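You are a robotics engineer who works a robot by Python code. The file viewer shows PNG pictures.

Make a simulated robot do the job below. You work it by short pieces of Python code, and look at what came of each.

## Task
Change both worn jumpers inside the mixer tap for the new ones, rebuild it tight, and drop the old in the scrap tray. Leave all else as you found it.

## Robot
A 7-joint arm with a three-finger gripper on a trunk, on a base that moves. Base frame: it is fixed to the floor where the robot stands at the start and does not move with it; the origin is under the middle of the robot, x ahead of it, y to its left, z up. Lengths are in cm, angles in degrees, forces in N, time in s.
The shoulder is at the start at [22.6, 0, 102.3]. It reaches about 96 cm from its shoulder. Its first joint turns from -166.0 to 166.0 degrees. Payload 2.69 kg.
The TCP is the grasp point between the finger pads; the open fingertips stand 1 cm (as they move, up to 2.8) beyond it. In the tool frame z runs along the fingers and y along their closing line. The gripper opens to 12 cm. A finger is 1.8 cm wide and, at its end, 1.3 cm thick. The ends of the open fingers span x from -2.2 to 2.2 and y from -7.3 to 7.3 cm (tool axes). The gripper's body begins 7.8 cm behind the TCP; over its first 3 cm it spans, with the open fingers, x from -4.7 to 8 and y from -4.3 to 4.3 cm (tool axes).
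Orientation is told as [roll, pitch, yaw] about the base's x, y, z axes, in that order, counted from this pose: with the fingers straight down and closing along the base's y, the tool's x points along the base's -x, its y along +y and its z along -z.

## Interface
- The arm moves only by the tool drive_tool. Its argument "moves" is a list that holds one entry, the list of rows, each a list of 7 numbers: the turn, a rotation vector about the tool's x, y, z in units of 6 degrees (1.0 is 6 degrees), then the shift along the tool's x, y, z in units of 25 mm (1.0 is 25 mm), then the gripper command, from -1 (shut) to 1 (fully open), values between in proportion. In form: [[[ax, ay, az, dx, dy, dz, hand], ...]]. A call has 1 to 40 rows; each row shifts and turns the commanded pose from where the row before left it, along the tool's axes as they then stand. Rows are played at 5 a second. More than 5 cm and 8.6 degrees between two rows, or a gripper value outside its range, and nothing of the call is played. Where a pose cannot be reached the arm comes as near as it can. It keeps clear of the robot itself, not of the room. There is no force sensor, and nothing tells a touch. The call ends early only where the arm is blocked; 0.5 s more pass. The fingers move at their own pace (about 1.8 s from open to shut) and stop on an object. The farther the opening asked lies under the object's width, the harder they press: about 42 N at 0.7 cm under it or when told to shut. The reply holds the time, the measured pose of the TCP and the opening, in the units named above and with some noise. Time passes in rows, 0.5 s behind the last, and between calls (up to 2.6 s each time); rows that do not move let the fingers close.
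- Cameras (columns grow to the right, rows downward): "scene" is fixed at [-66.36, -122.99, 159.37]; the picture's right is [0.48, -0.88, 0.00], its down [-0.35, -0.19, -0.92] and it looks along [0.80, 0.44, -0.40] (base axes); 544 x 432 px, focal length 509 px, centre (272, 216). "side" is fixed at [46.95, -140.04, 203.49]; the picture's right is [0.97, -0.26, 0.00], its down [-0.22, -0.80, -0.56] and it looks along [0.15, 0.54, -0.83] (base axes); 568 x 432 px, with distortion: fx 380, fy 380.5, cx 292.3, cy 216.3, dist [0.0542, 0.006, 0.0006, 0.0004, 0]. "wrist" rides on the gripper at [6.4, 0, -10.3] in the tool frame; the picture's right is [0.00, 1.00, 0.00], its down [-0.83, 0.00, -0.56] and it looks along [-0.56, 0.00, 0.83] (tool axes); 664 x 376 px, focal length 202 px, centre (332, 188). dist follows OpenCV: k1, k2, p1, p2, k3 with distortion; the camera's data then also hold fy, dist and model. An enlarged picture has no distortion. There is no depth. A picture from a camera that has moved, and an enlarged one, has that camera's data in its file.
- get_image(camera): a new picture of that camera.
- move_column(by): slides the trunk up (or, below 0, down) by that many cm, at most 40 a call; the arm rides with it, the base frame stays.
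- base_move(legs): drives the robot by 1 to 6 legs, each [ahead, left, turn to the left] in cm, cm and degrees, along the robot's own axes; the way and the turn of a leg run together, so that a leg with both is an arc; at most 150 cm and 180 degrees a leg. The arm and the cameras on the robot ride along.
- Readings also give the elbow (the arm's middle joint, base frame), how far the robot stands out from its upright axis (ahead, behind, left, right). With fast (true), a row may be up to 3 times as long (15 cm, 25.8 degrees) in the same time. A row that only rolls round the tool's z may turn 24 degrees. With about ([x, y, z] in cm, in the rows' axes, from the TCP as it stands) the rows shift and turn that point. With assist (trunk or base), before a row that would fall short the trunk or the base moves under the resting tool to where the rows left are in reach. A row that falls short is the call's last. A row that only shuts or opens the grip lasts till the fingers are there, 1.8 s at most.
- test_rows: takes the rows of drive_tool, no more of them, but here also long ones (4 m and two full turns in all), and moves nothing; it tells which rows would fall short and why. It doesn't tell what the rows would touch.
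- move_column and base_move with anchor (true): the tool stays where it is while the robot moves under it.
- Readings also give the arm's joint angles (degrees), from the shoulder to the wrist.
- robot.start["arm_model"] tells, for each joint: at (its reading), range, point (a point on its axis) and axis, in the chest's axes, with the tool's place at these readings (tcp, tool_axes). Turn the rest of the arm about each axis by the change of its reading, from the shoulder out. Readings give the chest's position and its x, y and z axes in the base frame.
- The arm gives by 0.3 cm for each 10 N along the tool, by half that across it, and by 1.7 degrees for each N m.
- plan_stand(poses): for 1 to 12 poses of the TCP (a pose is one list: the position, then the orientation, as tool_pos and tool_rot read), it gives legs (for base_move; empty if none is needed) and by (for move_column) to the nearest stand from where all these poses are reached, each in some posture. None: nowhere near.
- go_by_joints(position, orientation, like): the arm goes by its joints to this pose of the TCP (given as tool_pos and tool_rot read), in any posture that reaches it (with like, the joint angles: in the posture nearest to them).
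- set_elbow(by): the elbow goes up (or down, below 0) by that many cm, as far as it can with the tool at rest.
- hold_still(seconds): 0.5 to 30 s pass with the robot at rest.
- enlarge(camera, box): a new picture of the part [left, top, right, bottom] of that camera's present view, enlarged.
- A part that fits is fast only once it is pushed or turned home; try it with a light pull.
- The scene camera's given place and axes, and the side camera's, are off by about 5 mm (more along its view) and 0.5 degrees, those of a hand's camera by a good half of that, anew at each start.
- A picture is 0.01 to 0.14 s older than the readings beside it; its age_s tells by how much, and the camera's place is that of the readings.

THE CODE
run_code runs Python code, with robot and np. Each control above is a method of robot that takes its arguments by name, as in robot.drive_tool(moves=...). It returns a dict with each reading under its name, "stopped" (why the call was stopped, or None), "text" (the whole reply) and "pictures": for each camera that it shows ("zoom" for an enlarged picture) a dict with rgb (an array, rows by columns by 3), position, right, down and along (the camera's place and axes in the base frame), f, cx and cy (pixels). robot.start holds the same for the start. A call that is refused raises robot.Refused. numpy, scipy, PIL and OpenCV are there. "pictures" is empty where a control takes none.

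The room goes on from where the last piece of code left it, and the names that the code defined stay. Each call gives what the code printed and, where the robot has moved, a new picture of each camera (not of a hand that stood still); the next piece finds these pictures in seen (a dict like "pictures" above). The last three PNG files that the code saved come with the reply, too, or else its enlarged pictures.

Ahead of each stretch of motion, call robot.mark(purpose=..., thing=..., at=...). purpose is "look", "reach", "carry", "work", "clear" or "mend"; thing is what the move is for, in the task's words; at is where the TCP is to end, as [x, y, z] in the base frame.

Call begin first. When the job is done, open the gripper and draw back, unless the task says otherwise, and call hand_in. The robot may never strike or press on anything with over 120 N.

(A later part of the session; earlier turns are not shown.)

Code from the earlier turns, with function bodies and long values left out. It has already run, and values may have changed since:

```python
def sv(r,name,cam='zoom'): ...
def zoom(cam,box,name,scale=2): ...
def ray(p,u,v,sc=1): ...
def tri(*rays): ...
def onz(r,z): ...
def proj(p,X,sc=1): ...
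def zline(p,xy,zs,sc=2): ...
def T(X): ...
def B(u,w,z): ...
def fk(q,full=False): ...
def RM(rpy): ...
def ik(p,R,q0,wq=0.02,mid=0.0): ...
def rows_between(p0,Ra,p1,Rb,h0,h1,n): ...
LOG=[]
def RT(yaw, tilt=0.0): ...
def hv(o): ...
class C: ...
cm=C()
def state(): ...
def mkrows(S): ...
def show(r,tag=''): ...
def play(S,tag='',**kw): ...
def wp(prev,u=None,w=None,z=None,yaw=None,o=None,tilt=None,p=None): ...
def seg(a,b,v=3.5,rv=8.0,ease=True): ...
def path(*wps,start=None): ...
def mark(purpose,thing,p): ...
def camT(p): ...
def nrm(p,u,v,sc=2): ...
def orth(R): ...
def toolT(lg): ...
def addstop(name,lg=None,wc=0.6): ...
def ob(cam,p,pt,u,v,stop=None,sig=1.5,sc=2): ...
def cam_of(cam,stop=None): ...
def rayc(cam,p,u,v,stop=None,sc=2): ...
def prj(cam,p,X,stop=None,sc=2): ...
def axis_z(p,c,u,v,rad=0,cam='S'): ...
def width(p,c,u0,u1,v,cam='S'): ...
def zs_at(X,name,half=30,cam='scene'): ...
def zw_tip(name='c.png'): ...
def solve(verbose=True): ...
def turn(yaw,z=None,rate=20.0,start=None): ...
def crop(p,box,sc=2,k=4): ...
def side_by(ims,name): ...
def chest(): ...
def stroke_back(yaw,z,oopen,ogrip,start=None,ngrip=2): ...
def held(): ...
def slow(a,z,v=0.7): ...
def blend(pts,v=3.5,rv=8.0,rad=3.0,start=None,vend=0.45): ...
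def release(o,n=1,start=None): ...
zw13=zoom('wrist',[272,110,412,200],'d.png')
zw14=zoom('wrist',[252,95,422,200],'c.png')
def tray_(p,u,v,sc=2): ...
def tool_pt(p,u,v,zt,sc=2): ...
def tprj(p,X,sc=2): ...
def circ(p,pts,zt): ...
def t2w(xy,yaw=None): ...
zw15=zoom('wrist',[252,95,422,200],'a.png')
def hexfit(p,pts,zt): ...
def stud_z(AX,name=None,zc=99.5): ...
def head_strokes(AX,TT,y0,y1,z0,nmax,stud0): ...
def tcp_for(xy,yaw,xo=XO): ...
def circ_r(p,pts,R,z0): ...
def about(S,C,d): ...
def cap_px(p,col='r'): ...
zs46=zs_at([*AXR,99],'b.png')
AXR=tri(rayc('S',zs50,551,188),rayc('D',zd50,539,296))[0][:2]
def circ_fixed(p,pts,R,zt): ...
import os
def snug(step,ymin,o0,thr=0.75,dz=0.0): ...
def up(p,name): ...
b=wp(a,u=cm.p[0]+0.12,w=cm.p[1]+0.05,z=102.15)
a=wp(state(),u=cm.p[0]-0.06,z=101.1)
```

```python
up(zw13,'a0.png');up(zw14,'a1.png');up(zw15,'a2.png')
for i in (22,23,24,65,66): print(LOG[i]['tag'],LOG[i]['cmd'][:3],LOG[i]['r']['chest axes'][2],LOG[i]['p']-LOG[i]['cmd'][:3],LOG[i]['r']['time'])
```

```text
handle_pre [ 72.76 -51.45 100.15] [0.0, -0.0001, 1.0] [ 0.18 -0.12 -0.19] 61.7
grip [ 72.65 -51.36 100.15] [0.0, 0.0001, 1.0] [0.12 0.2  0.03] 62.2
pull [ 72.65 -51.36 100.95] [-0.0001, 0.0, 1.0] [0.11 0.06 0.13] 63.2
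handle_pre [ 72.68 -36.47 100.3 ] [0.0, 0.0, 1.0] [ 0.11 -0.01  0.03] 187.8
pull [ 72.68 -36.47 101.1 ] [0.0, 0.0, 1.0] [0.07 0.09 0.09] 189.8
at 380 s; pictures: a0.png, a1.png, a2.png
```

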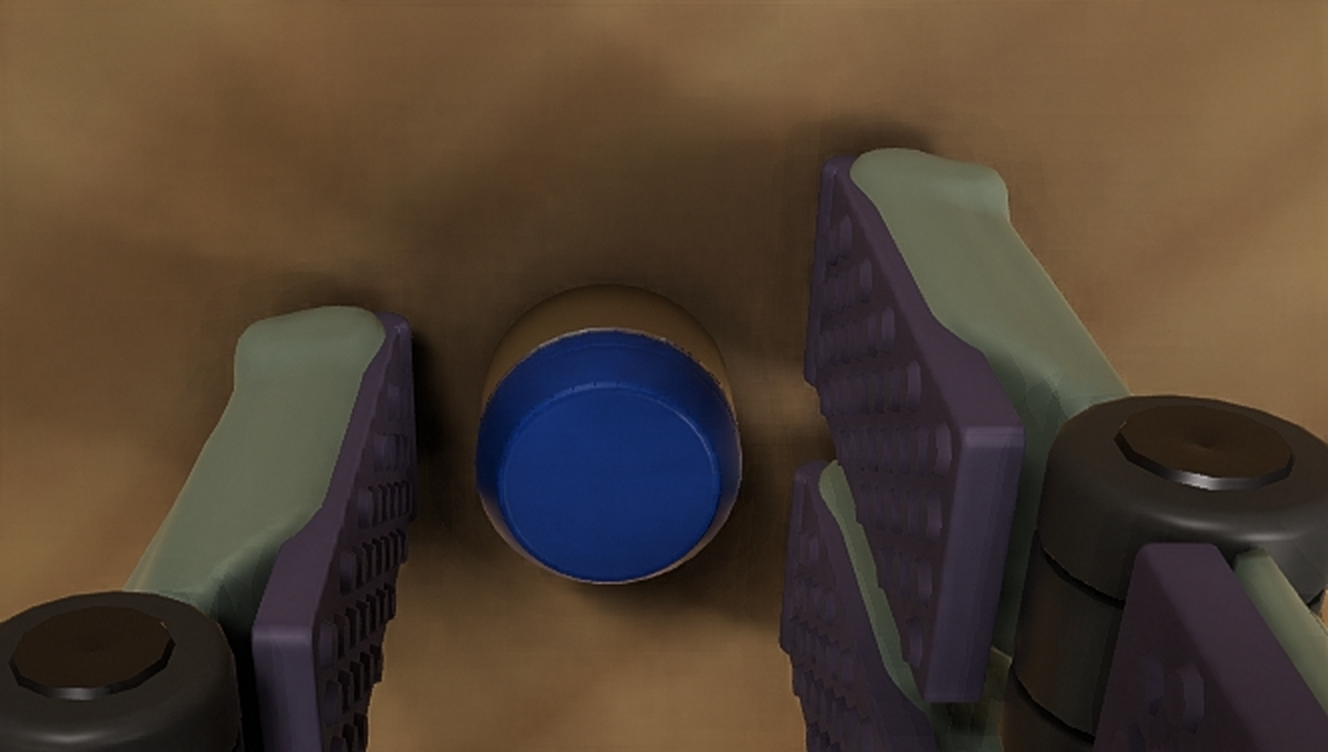

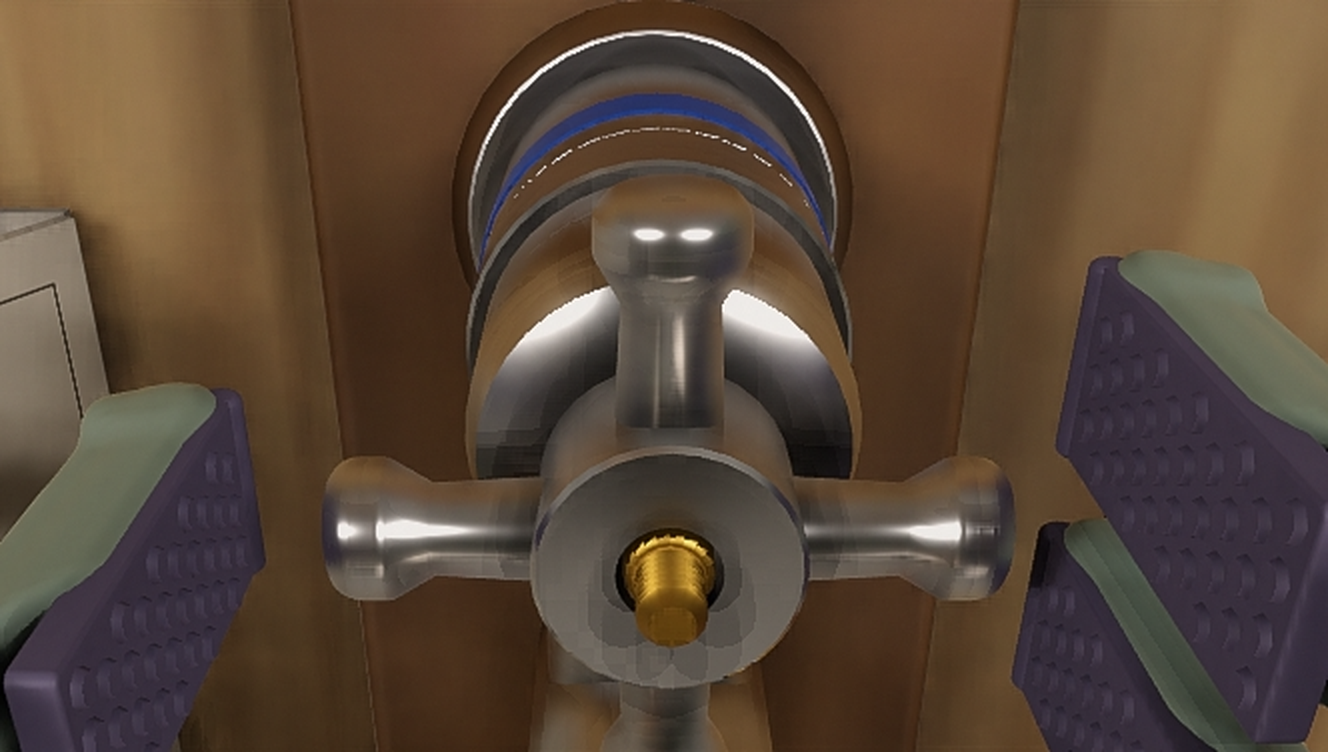

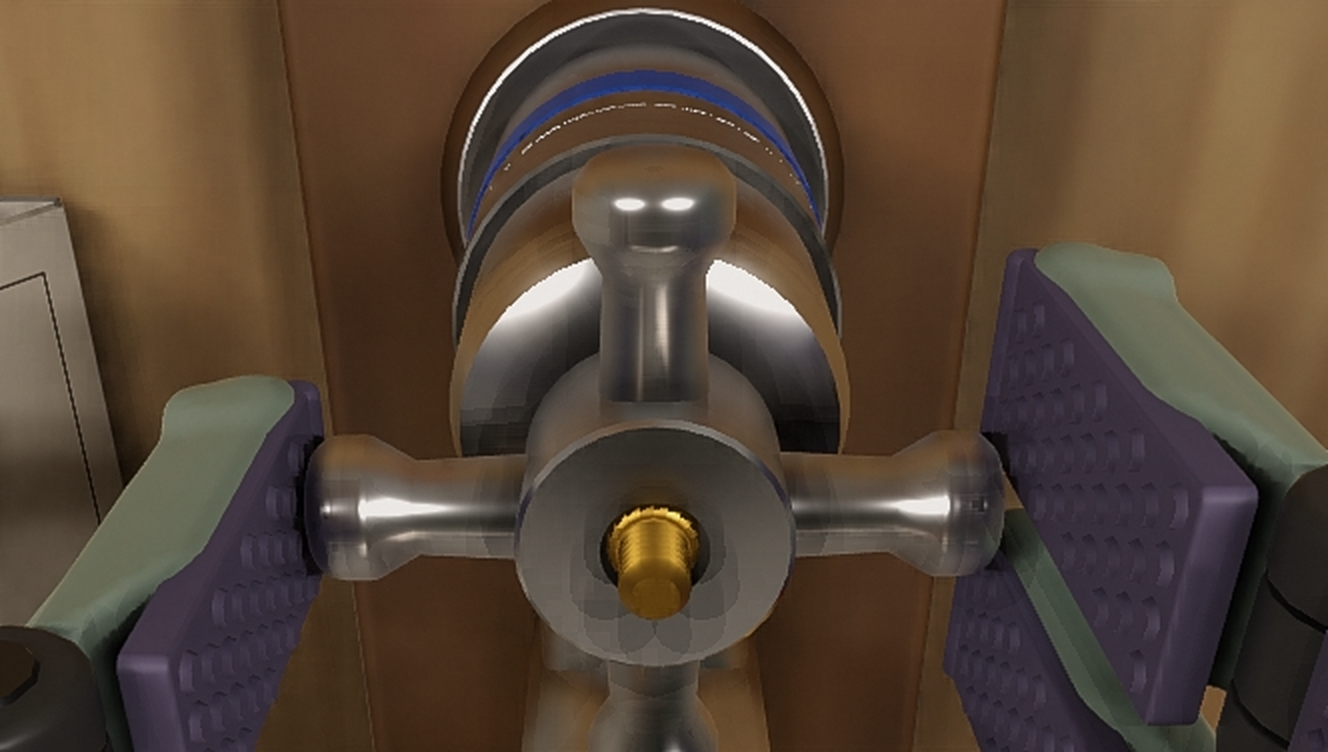

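```python
play([wp(state(),z=100.78)],'pull');chest()
p1=zoom('wrist',[252,95,422,200],'a1.png')
p2=zs_at([*AXR,99.5],'a2.png',half=24)
```

```text
pull t=380.8 cmd=[ 72.68 -36.63 100.78 269.     5.2    0.  ] err=[ 0.09  0.08 -0.24] dR=[-0.  -0.2  0.3] open=6.15 q=[-46.6, 113.2, 86.4, 74.0, 68.4, 99.2, -96.6] elbow=[ 37. -35. 117.] stop=None
  chest [-15.31, -68.42, 102.52] [0.0, 0.0, 1.0] fk [ 72.79 -36.54 100.56]
at 381 s; pictures: scene, wrist, side, a1.png, a2.png
```

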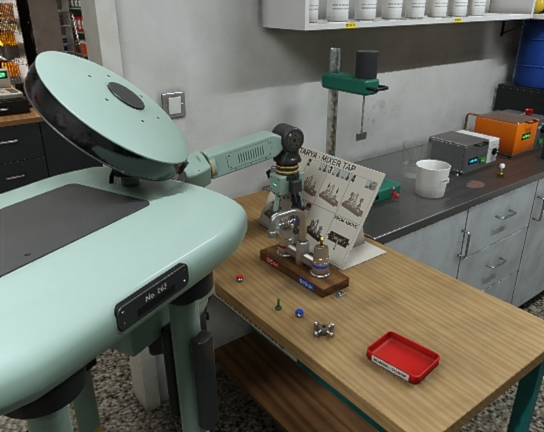

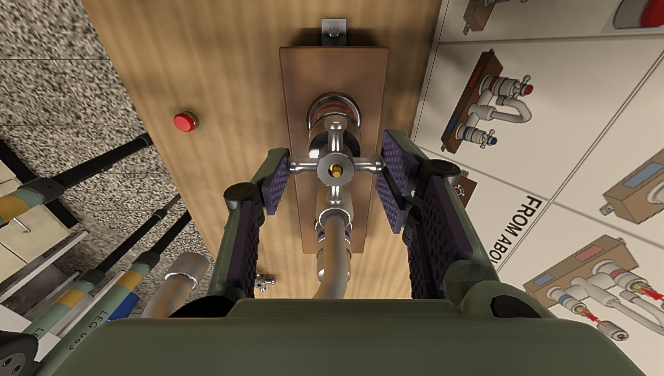

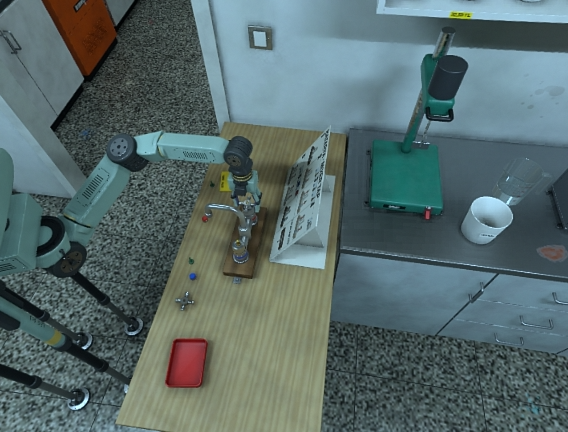

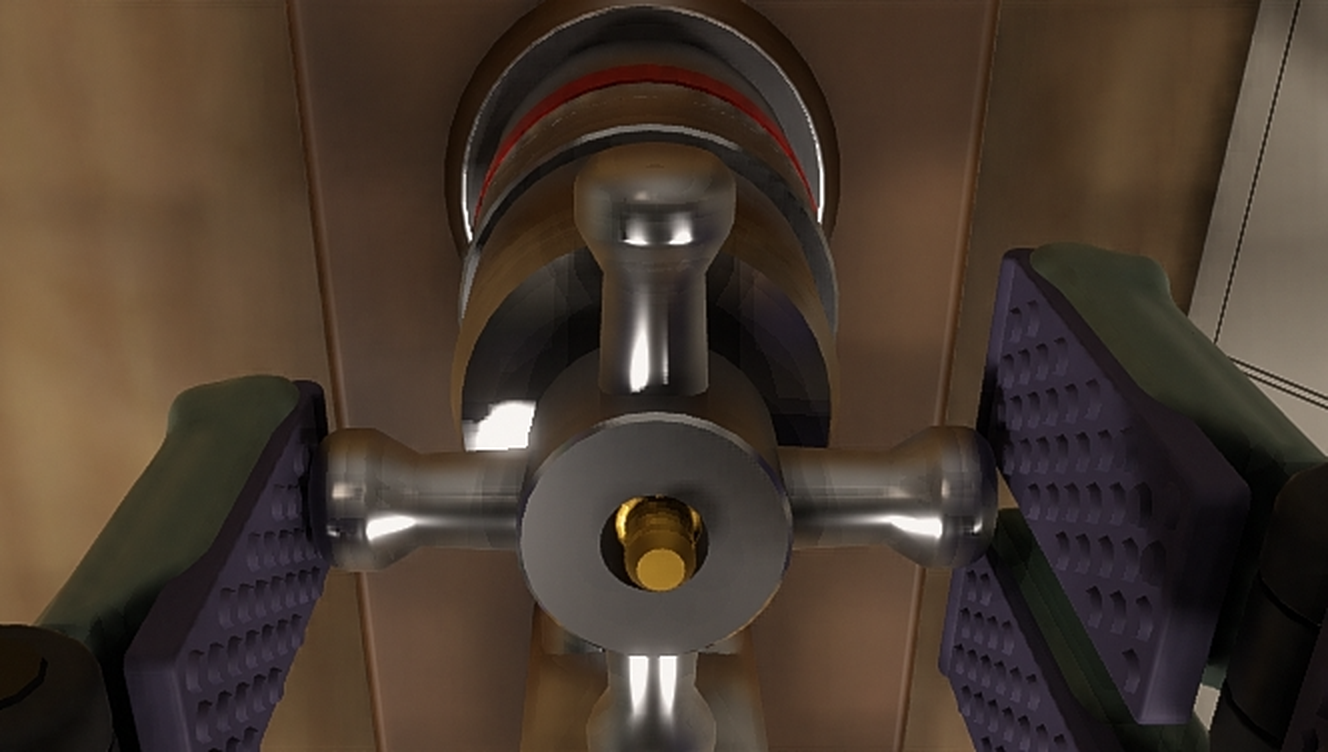

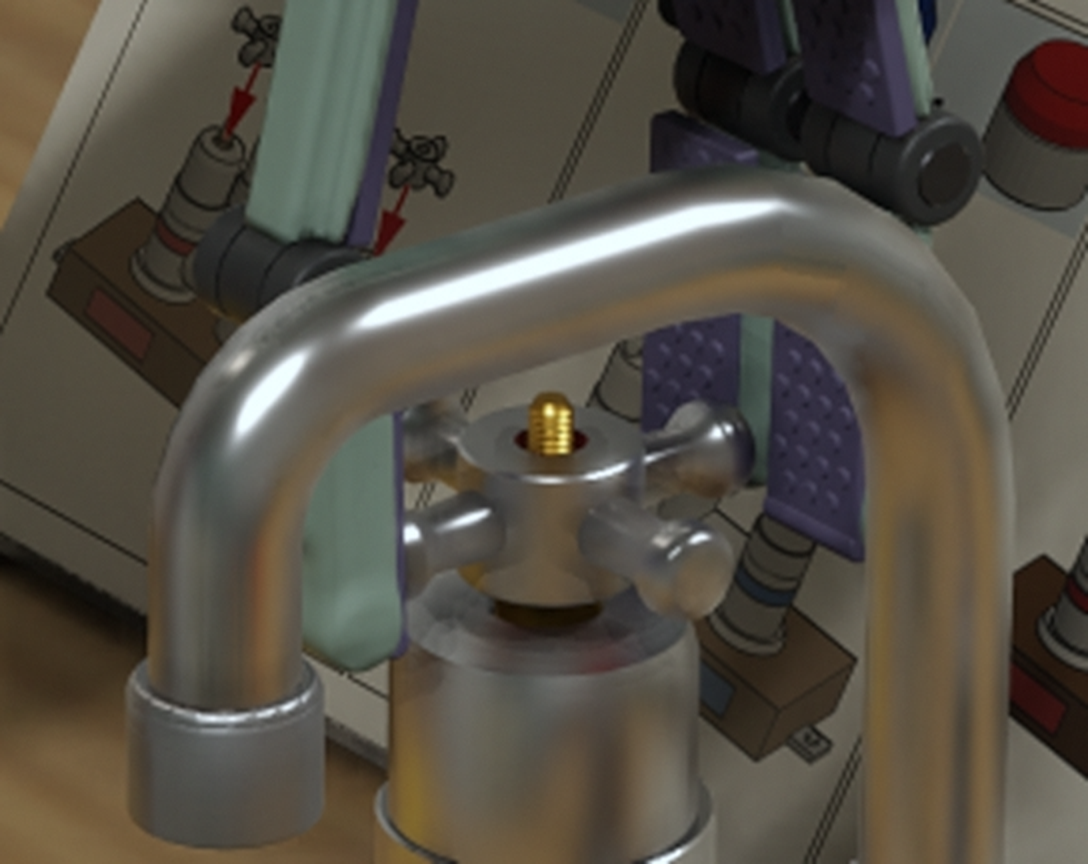

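```python
zoom('scene',[285,140,390,223],'a0.png')
zoom('wrist',[420,0,664,138],'a1.png')
zoom('wrist',[460,130,664,330],'a2.png')
print(sorted(os.listdir('.'))[:200])
```

```text
['.link', '.mark', '.new', '.shown', 'a.png', 'a0.png', 'a1.png', 'a2.png', 'a3.png', 'b.png', 'c.png', 'd.png', 'now.json', 'pics', 'printed.txt', 'tmp.jpg']
at 381 s; pictures: a0.png, a1.png, a2.png
```

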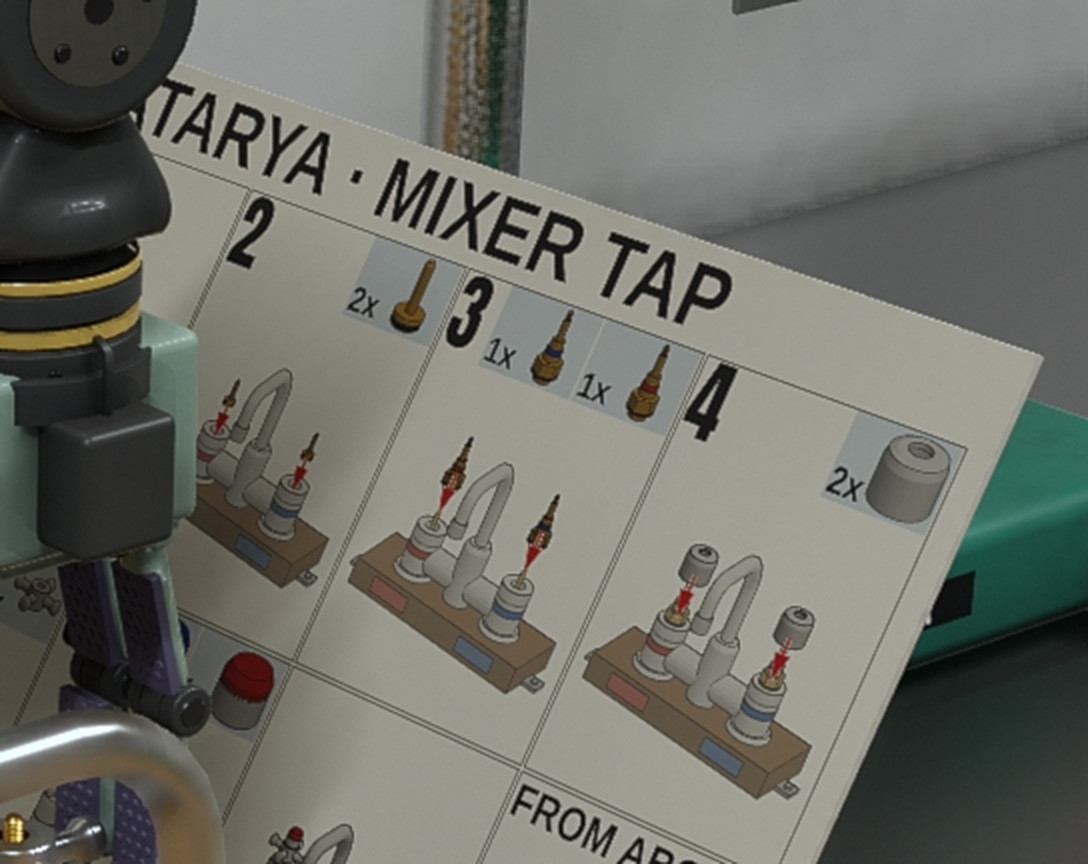

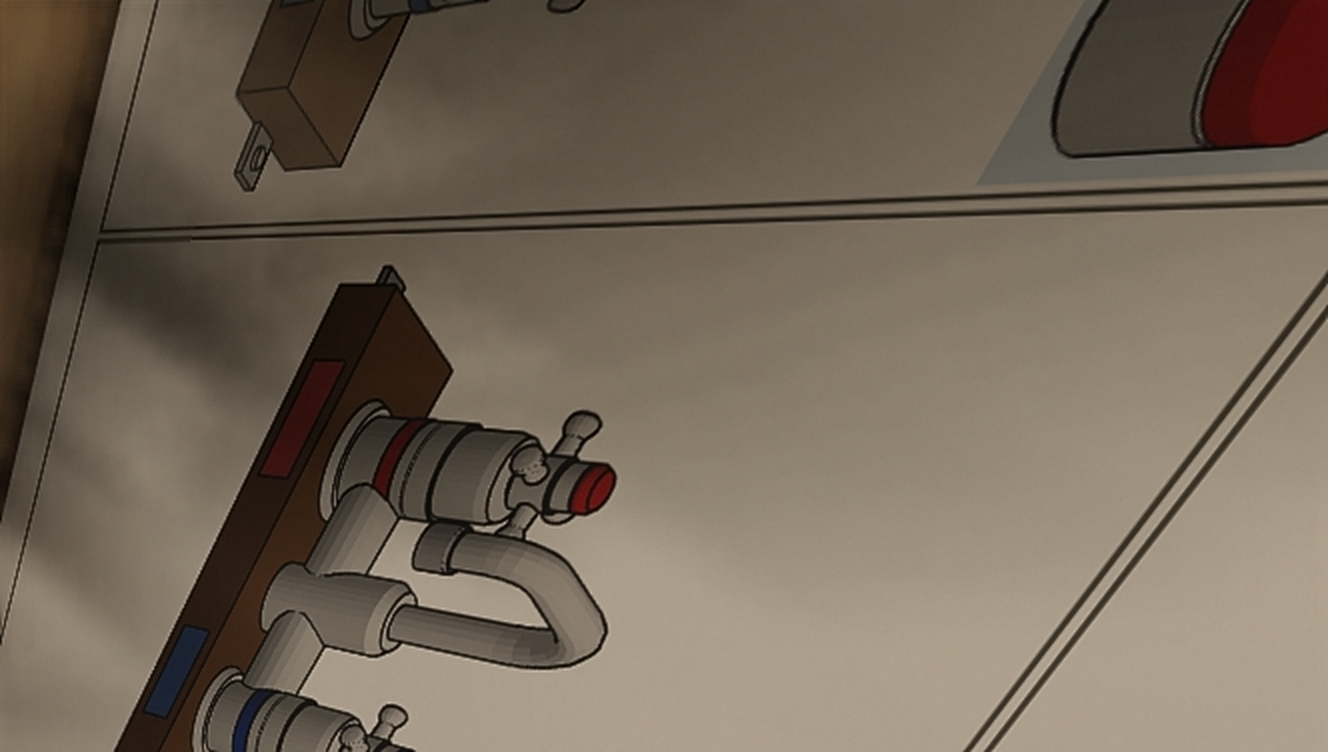

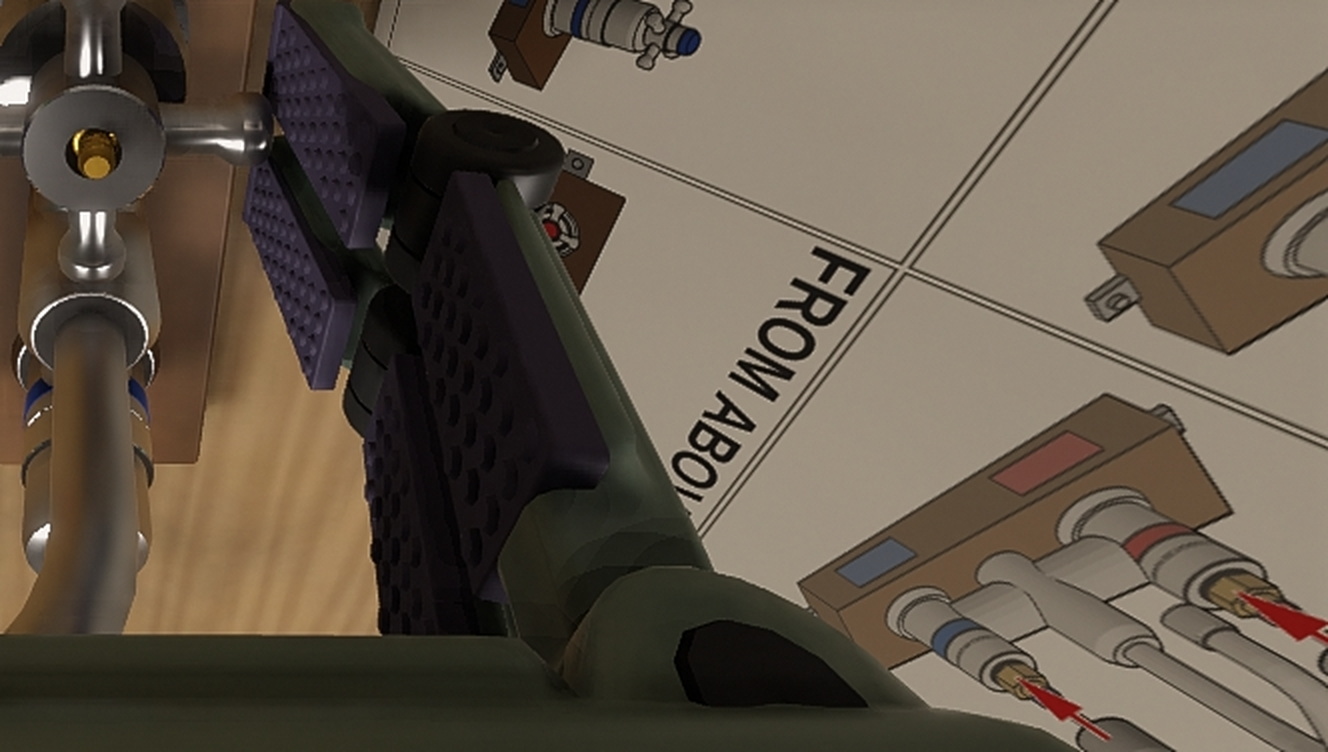

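```python
a=wp(state(),u=cm.p[0]+0.04,w=cm.p[1]+0.07,z=100.6)
mark('work','handle of the hot side: press home',[a[0],a[1],100.2])
play([a]+slow(a,99.25,v=0.45),'press');chest()
p0=zoom('wrist',[252,95,422,200],'a0.png')
mark('work','handle of the hot side: light pull',[cm.p[0],cm.p[1],100.5])
play([wp(state(),z=99.9),wp(state(),z=100.4),wp(state(),z=100.68)],'pull');chest()
p1=zoom('wrist',[252,95,422,200],'a1.png')
p2=zs_at([*AXR,99.5],'a2.png',half=24)
```

```text
press t=381.8 cmd=[ 72.72 -36.56  99.25 269.     5.2    0.  ] err=[-0.02 -0.17  1.03] dR=[ 0.39 -0.61  0.2 ] open=6.15 q=[-46.7, 113.0, 86.6, 74.7, 68.9, 98.5, -96.9] elbow=[ 37. -35. 117.] stop=None
  chest [-15.55, -68.47, 102.57] [-0.0017, 0.0, 1.0] fk [ 72.72 -36.72 100.3 ]
pull t=382.8 cmd=[ 72.72 -36.56 100.68 269.     5.2    0.  ] err=[ 0.03  0.04 -0.09] dR=[-0.  -0.2  0.4] open=6.15 q=[-46.4, 113.3, 86.5, 73.7, 68.4, 99.3, -96.4] elbow=[ 37. -35. 117.] stop=None
  chest [-15.36, -68.37, 102.61] [0.0, 0.0, 1.0] fk [ 72.8  -36.5  100.73]
at 383 s; pictures: scene, wrist, side, a0.png, a1.png, a2.png
```

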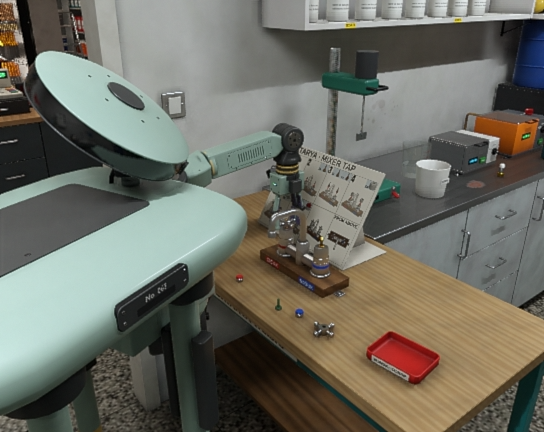

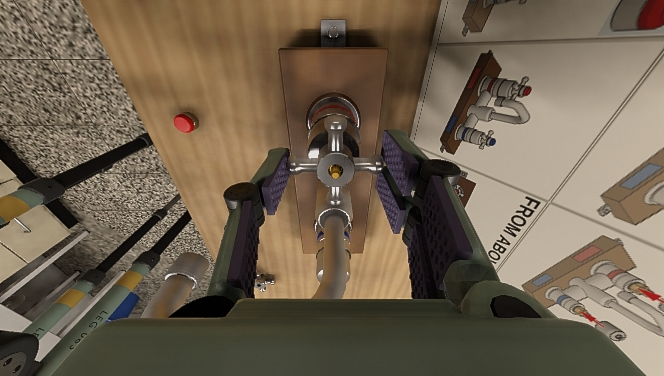

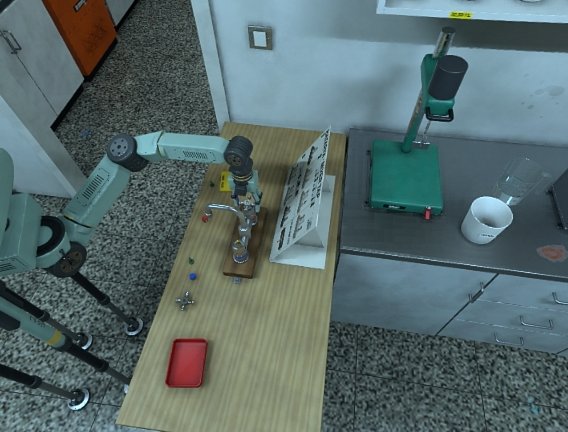

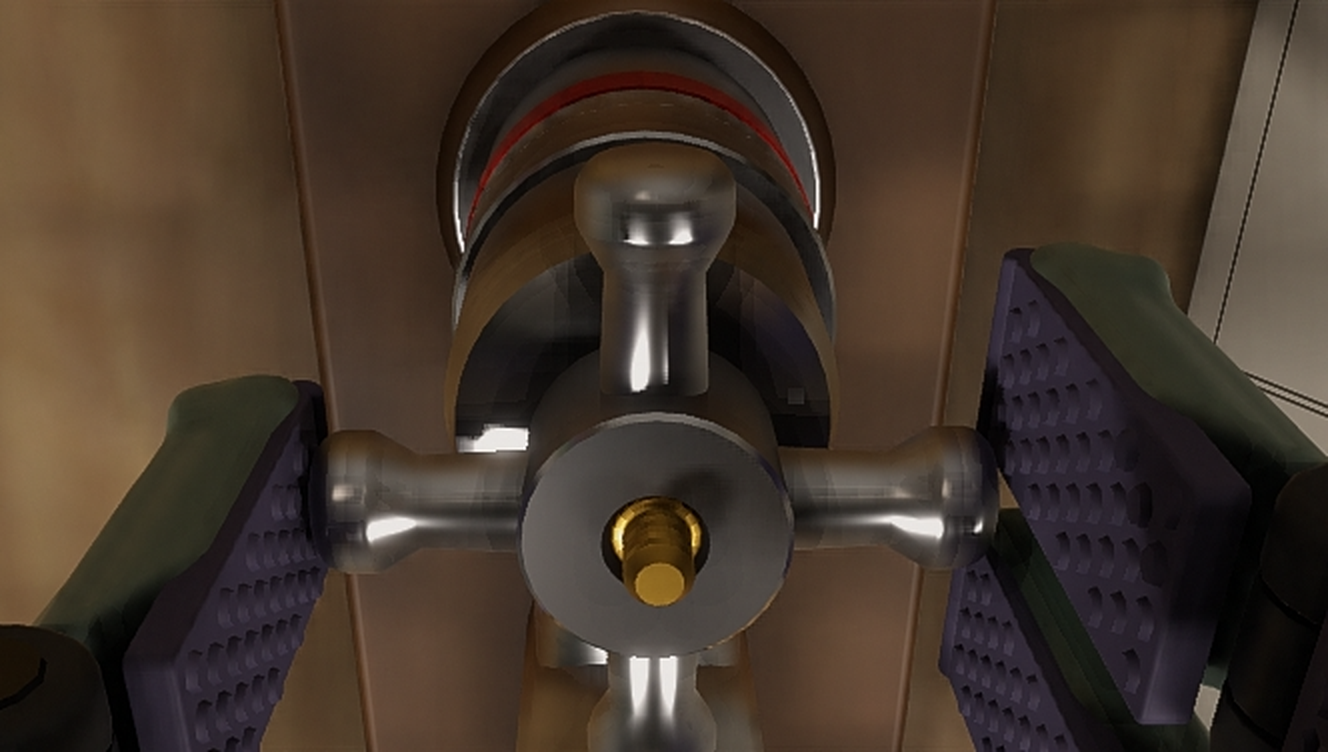

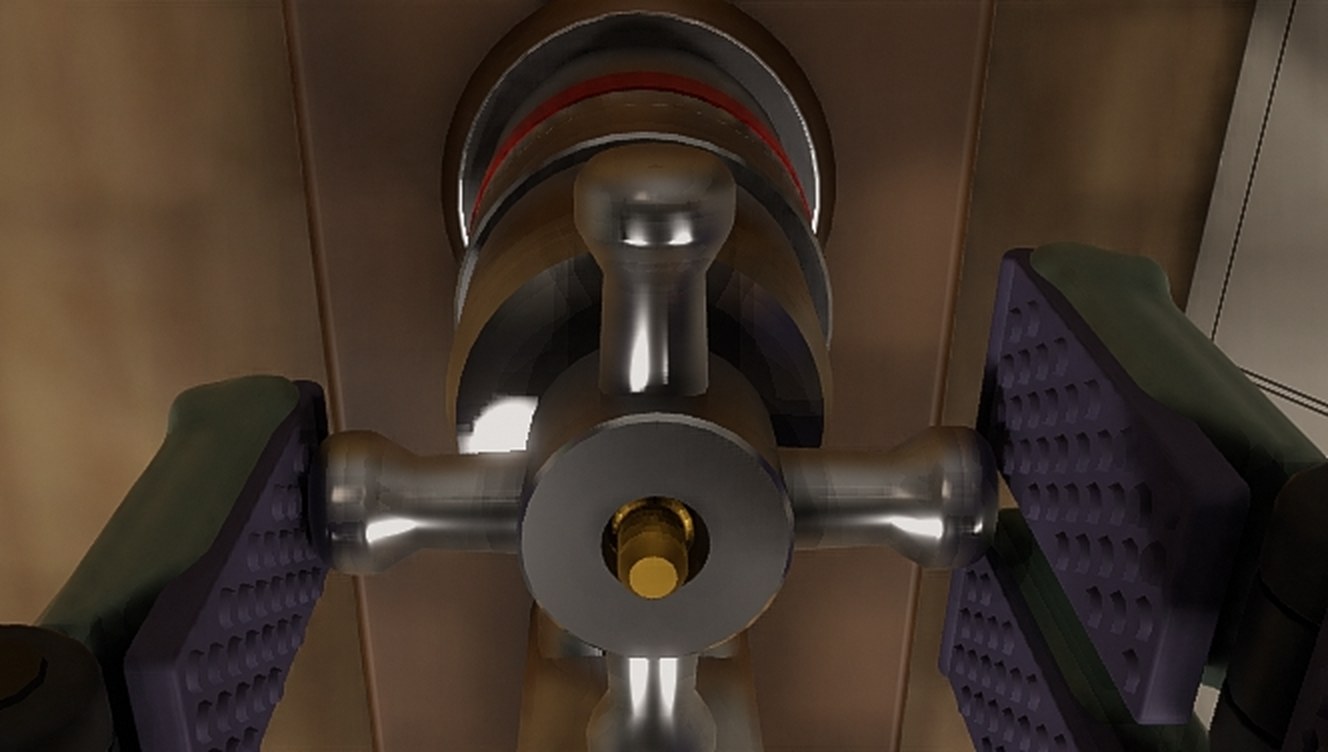

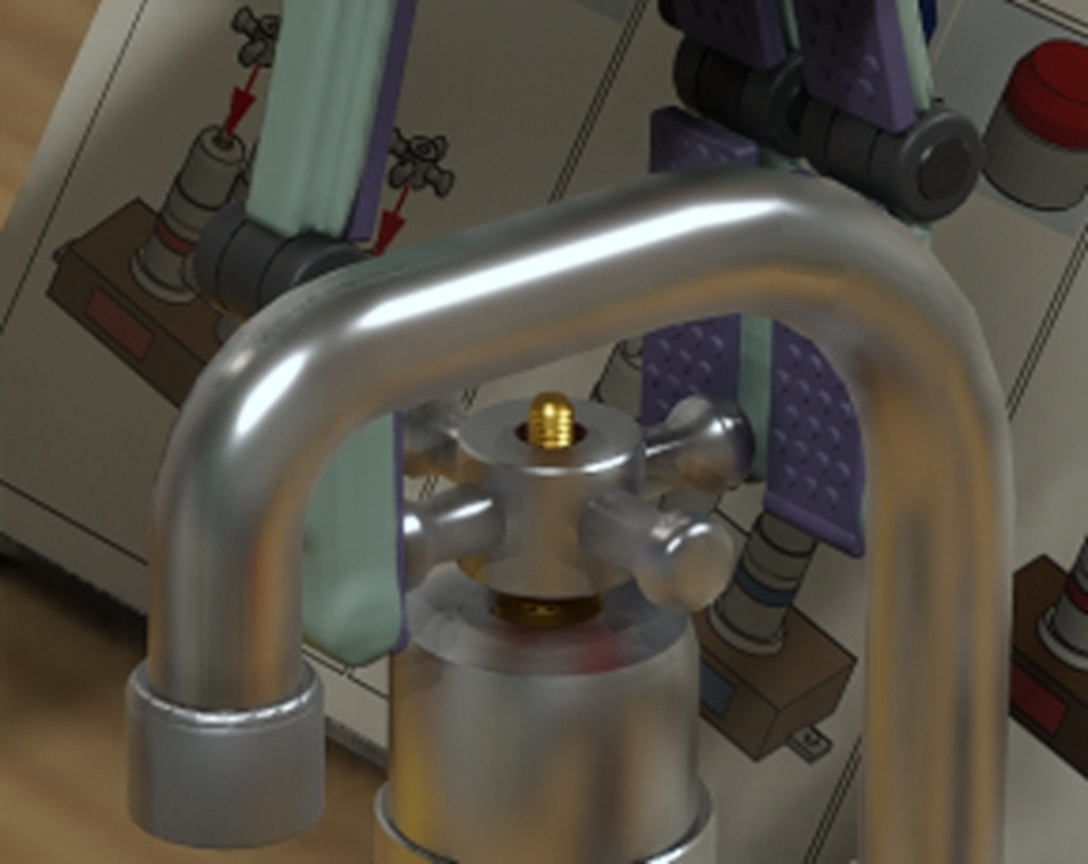

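```python
dd=np.array([0.1,0.0]);C=cm.p[:2]+t2w(dd)
mark('work','handle of the hot side: try for a spline and press home',[cm.p[0],cm.p[1],100.2])
S=about(seg(state(),wp(state(),yaw=309),rv=8.0),C,dd)
S+=slow(S[-1],99.6,v=0.45)
play(S,'press');chest()
p0=zoom('wrist',[252,95,422,200],'a0.png')
mark('work','handle of the hot side: light pull',[cm.p[0],cm.p[1],100.5])
play([wp(state(),z=100.2),wp(state(),z=100.62)],'pull');chest()
p1=zoom('wrist',[252,95,422,200],'a1.png')
p2=zs_at([*AXR,99.5],'a2.png',half=24)
```

```text
press t=384.8 cmd=[ 72.78 -36.54  99.6  309.     5.2    0.  ] err=[ 0.05 -0.1   0.66] dR=[ 0.24 -0.45  0.4 ] open=6.15 q=[-46.6, 116.2, 90.9, 74.3, 64.7, 95.7, -135.5] elbow=[ 37. -36. 118.] stop=None
  chest [-15.59, -68.55, 102.51] [-0.0013, -0.0001, 1.0] fk [ 72.76 -36.77 100.23]
pull t=385.6 cmd=[ 72.78 -36.54 100.62 309.     5.2    0.  ] err=[ 0.03 -0.14 -0.1 ] dR=[ 0.06 -0.08  0.3 ] open=6.15 q=[-46.5, 116.4, 90.8, 73.6, 64.3, 96.4, -135.1] elbow=[ 37. -36. 118.] stop=None
  chest [-15.37, -68.33, 102.36] [0.0, 0.0, 1.0] fk [ 72.75 -36.38 100.39]
at 386 s; pictures: scene, wrist, side, a0.png, a1.png, a2.png
```

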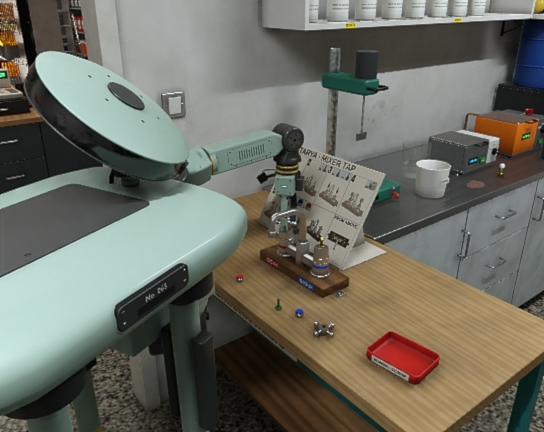

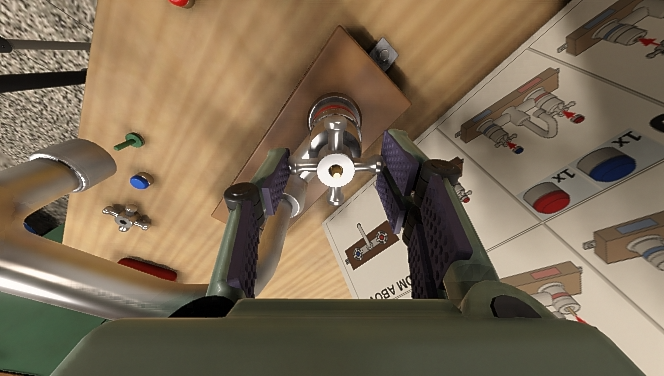

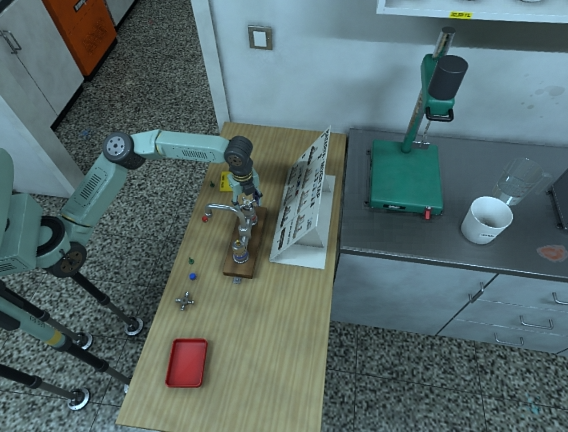

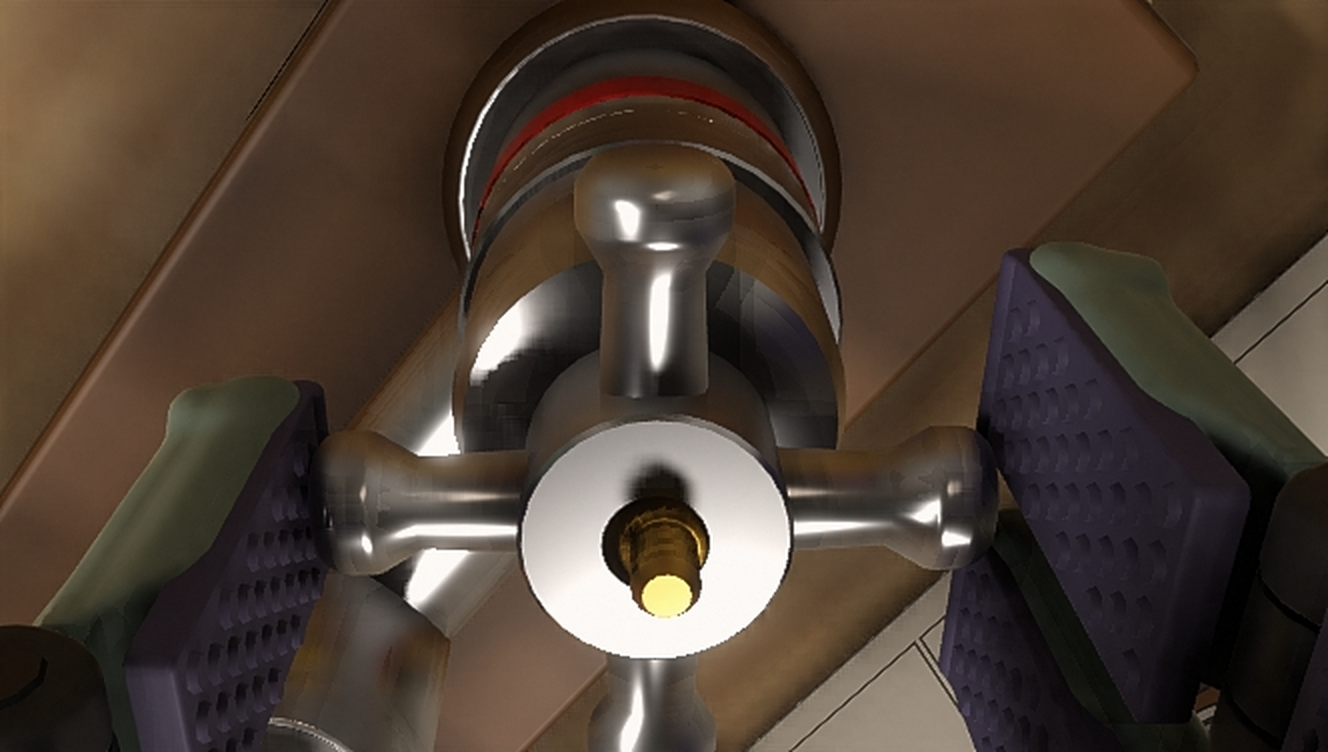

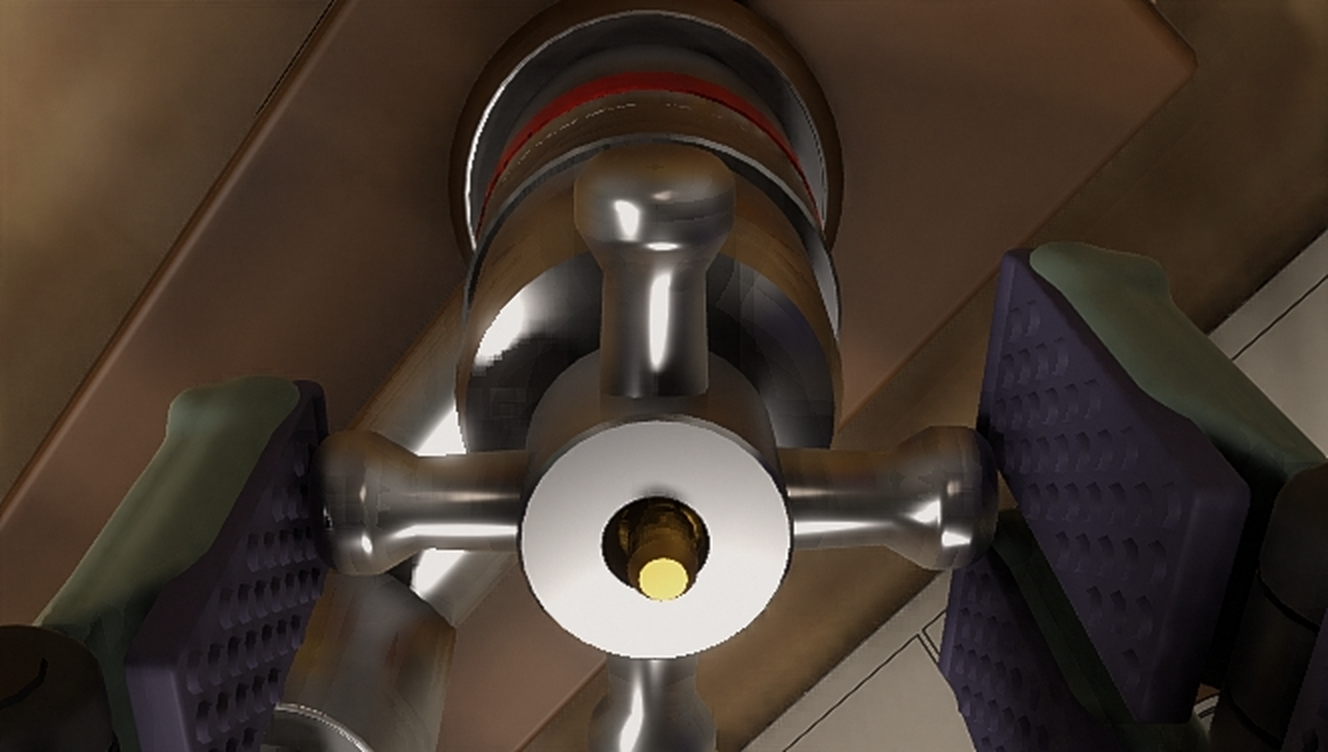

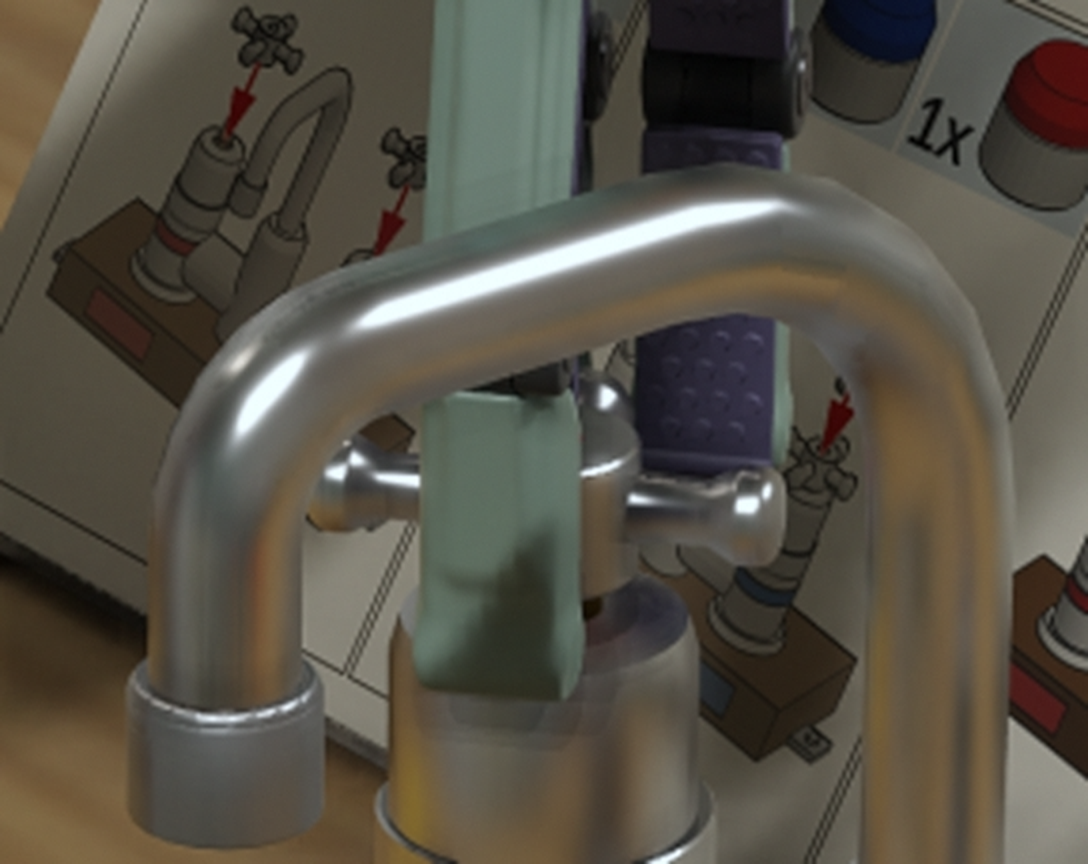

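```python
mark('carry','handle of the hot side: set it square on its seat',[72.73,-36.55,100.2])
S=about(seg(state(),wp(state(),yaw=269),rv=8.0),C,dd)
S+=[wp(S[-1],z=100.35),wp(S[-1],z=100.15)]
play(S,'seat');chest()
mark('clear','handle of the hot side',[cm.p[0],cm.p[1],108])
play(release(7.4,2),'open')
p0=zoom('wrist',[252,95,422,200],'a0.png')
mark('reach','handle of the cold side',[58.05,-68.4,88.75])
S=blend([dict(z=111.6,yaw=245),dict(u=68.5,w=-50,z=111.6,yaw=200),dict(u=58.0,w=-68.4,z=99,yaw=105),dict(z=94,yaw=89),dict(z=88.76)],v=3.6,rv=8.3,rad=3.0)
print(np.array(S).round(1)[:,:5])
print(robot.test_rows(moves=[mkrows(S)])['text'][:300])
Snext=S
```

```text
seat t=387.5 cmd=[ 72.72 -36.56 100.15 269.     5.2    0.  ] err=[0.04 0.08 0.07] dR=[-0.1 -0.1  0.1] open=6.15 q=[-46.4, 113.3, 87.1, 73.9, 68.1, 98.8, -96.3] elbow=[ 37. -35. 117.] stop=None
  chest [-15.4, -68.32, 102.39] [-0.0004, 0.0, 1.0] fk [ 72.77 -36.49 100.14]
open t=388.5 cmd=[ 72.72 -36.56 100.15 269.     7.4    0.  ] err=[ 0.17  0.   -0.04] dR=[-0.1 -0.1  0.1] open=7.37 q=[-46.6, 113.2, 87.1, 74.3, 68.1, 98.5, -96.4] elbow=[ 37. -36. 117.] stop=None
[[ 72.7 -36.6 101.7 265.7   7.4]
 [ 72.7 -36.6 105.2 258.4   7.4]
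 [ 72.7 -36.6 108.7 251.    7.4]
 [ 72.4 -37.5 111.  243.    7.4]
 [ 71.8 -39.6 111.6 235.    7.4]
 [ 71.  -42.  111.6 226.9   7.4]
 [ 70.3 -44.4 111.6 218.9   7.4]
 [ 69.5 -46.8 111.6 210.8   7.4]
 [ 68.7 -49.  111.4 202.8   7.4]
 [ 67.9 -50.9 110.8 194.7   7.4]
 [ 67.  -52.6 109.8 186.7   7.4]
 [ 66.1 -54.1 108.8 178.6   7.4]
 [ 65.2 -55.7 107.7 170.6   7.4]
 [ 64.4 -57.3 106.6 162.5   7.4]
 [ 63.5 -58.8 105.6 154.5   7.4]
 [ 62.6 -60.4 104.5 146.4   7.4]
 [ 61.7 -61.9 103.4 138.4   7.4]
 [ 60.8 -63.5 102.4 130.3   7.4]
 [ 59.9 -65.1 101.3 122.3   7.4]
 [ 59.  -66.6 100.2 114.2   7.4]
 [ 58.3 -67.8  98.8 106.2   7.4]
 [ 58.  -68.4  96.8  98.1   7.4]
 [ 58.  -68.4  93.8  90.6   7.4]
 [ 58.  -68.4  90.3  89.    7.4]
 [ 58.  -68.4  88.8  89.    7.4]]
every row is in reach
at 389 s; pictures: scene, wrist, side, a0.png
```

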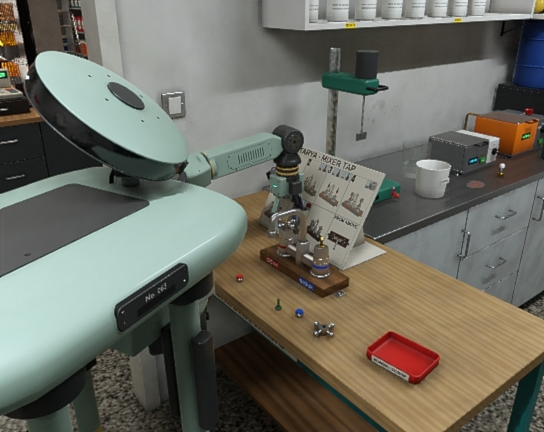

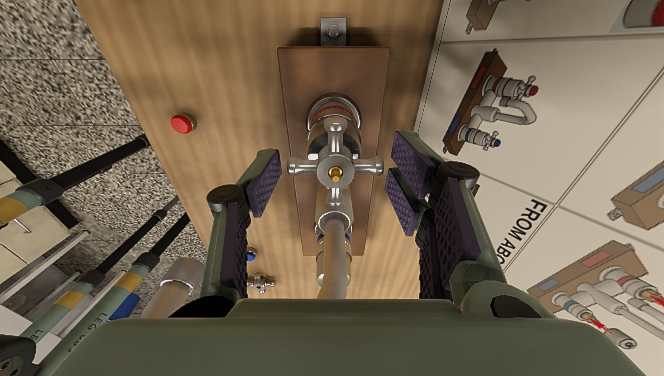

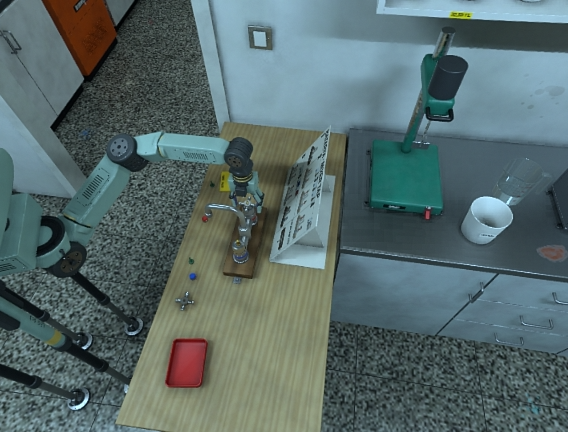

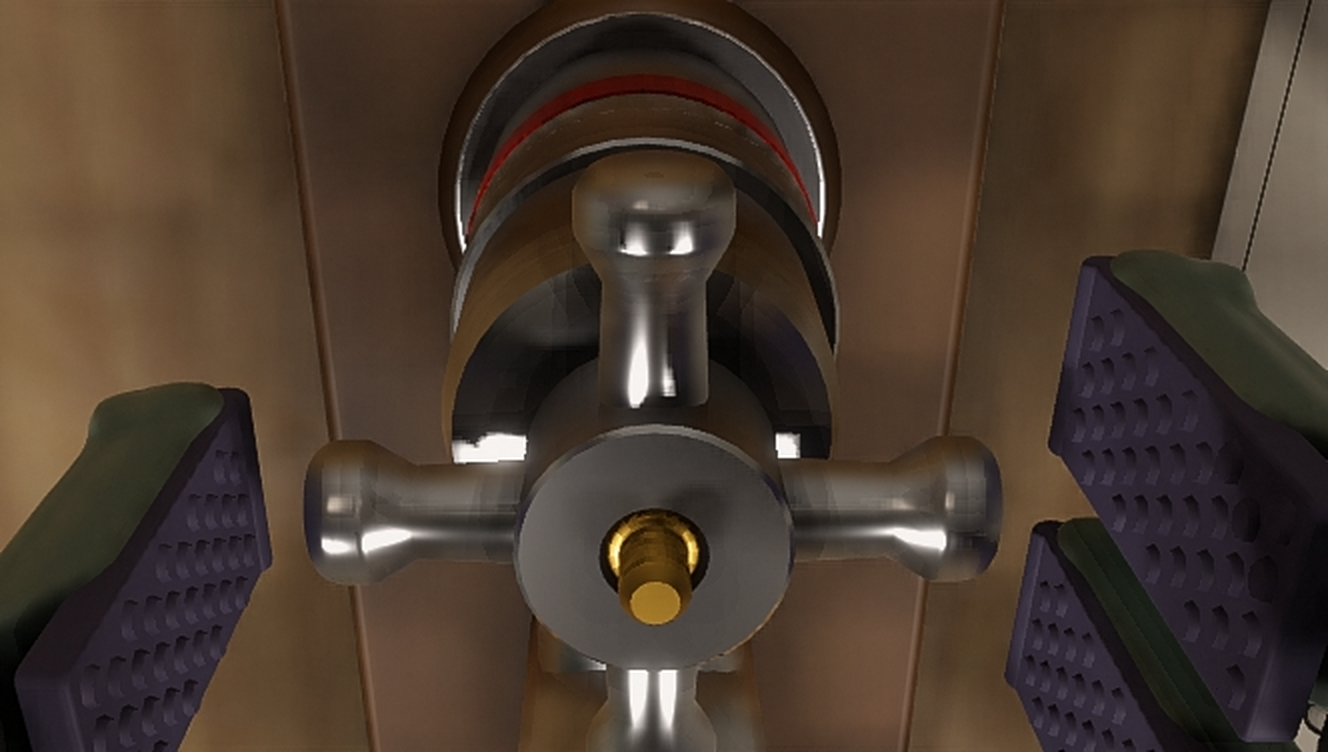

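```python
play(Snext,'handle_pre')
p1=zoom('wrist',[252,95,422,200],'a1.png')
```

```text
handle_pre t=394.0 cmd=[ 58.   -68.4   88.76  89.     7.4    0.  ] err=[ 0.36 -0.16  0.11] dR=[0.  0.2 0.2] open=7.37 q=[-36.9, 97.5, 76.7, 128.5, 75.5, 95.6, 20.3] elbow=[ 43. -36. 108.] stop=None
at 394 s; pictures: scene, wrist, side, a1.png
```

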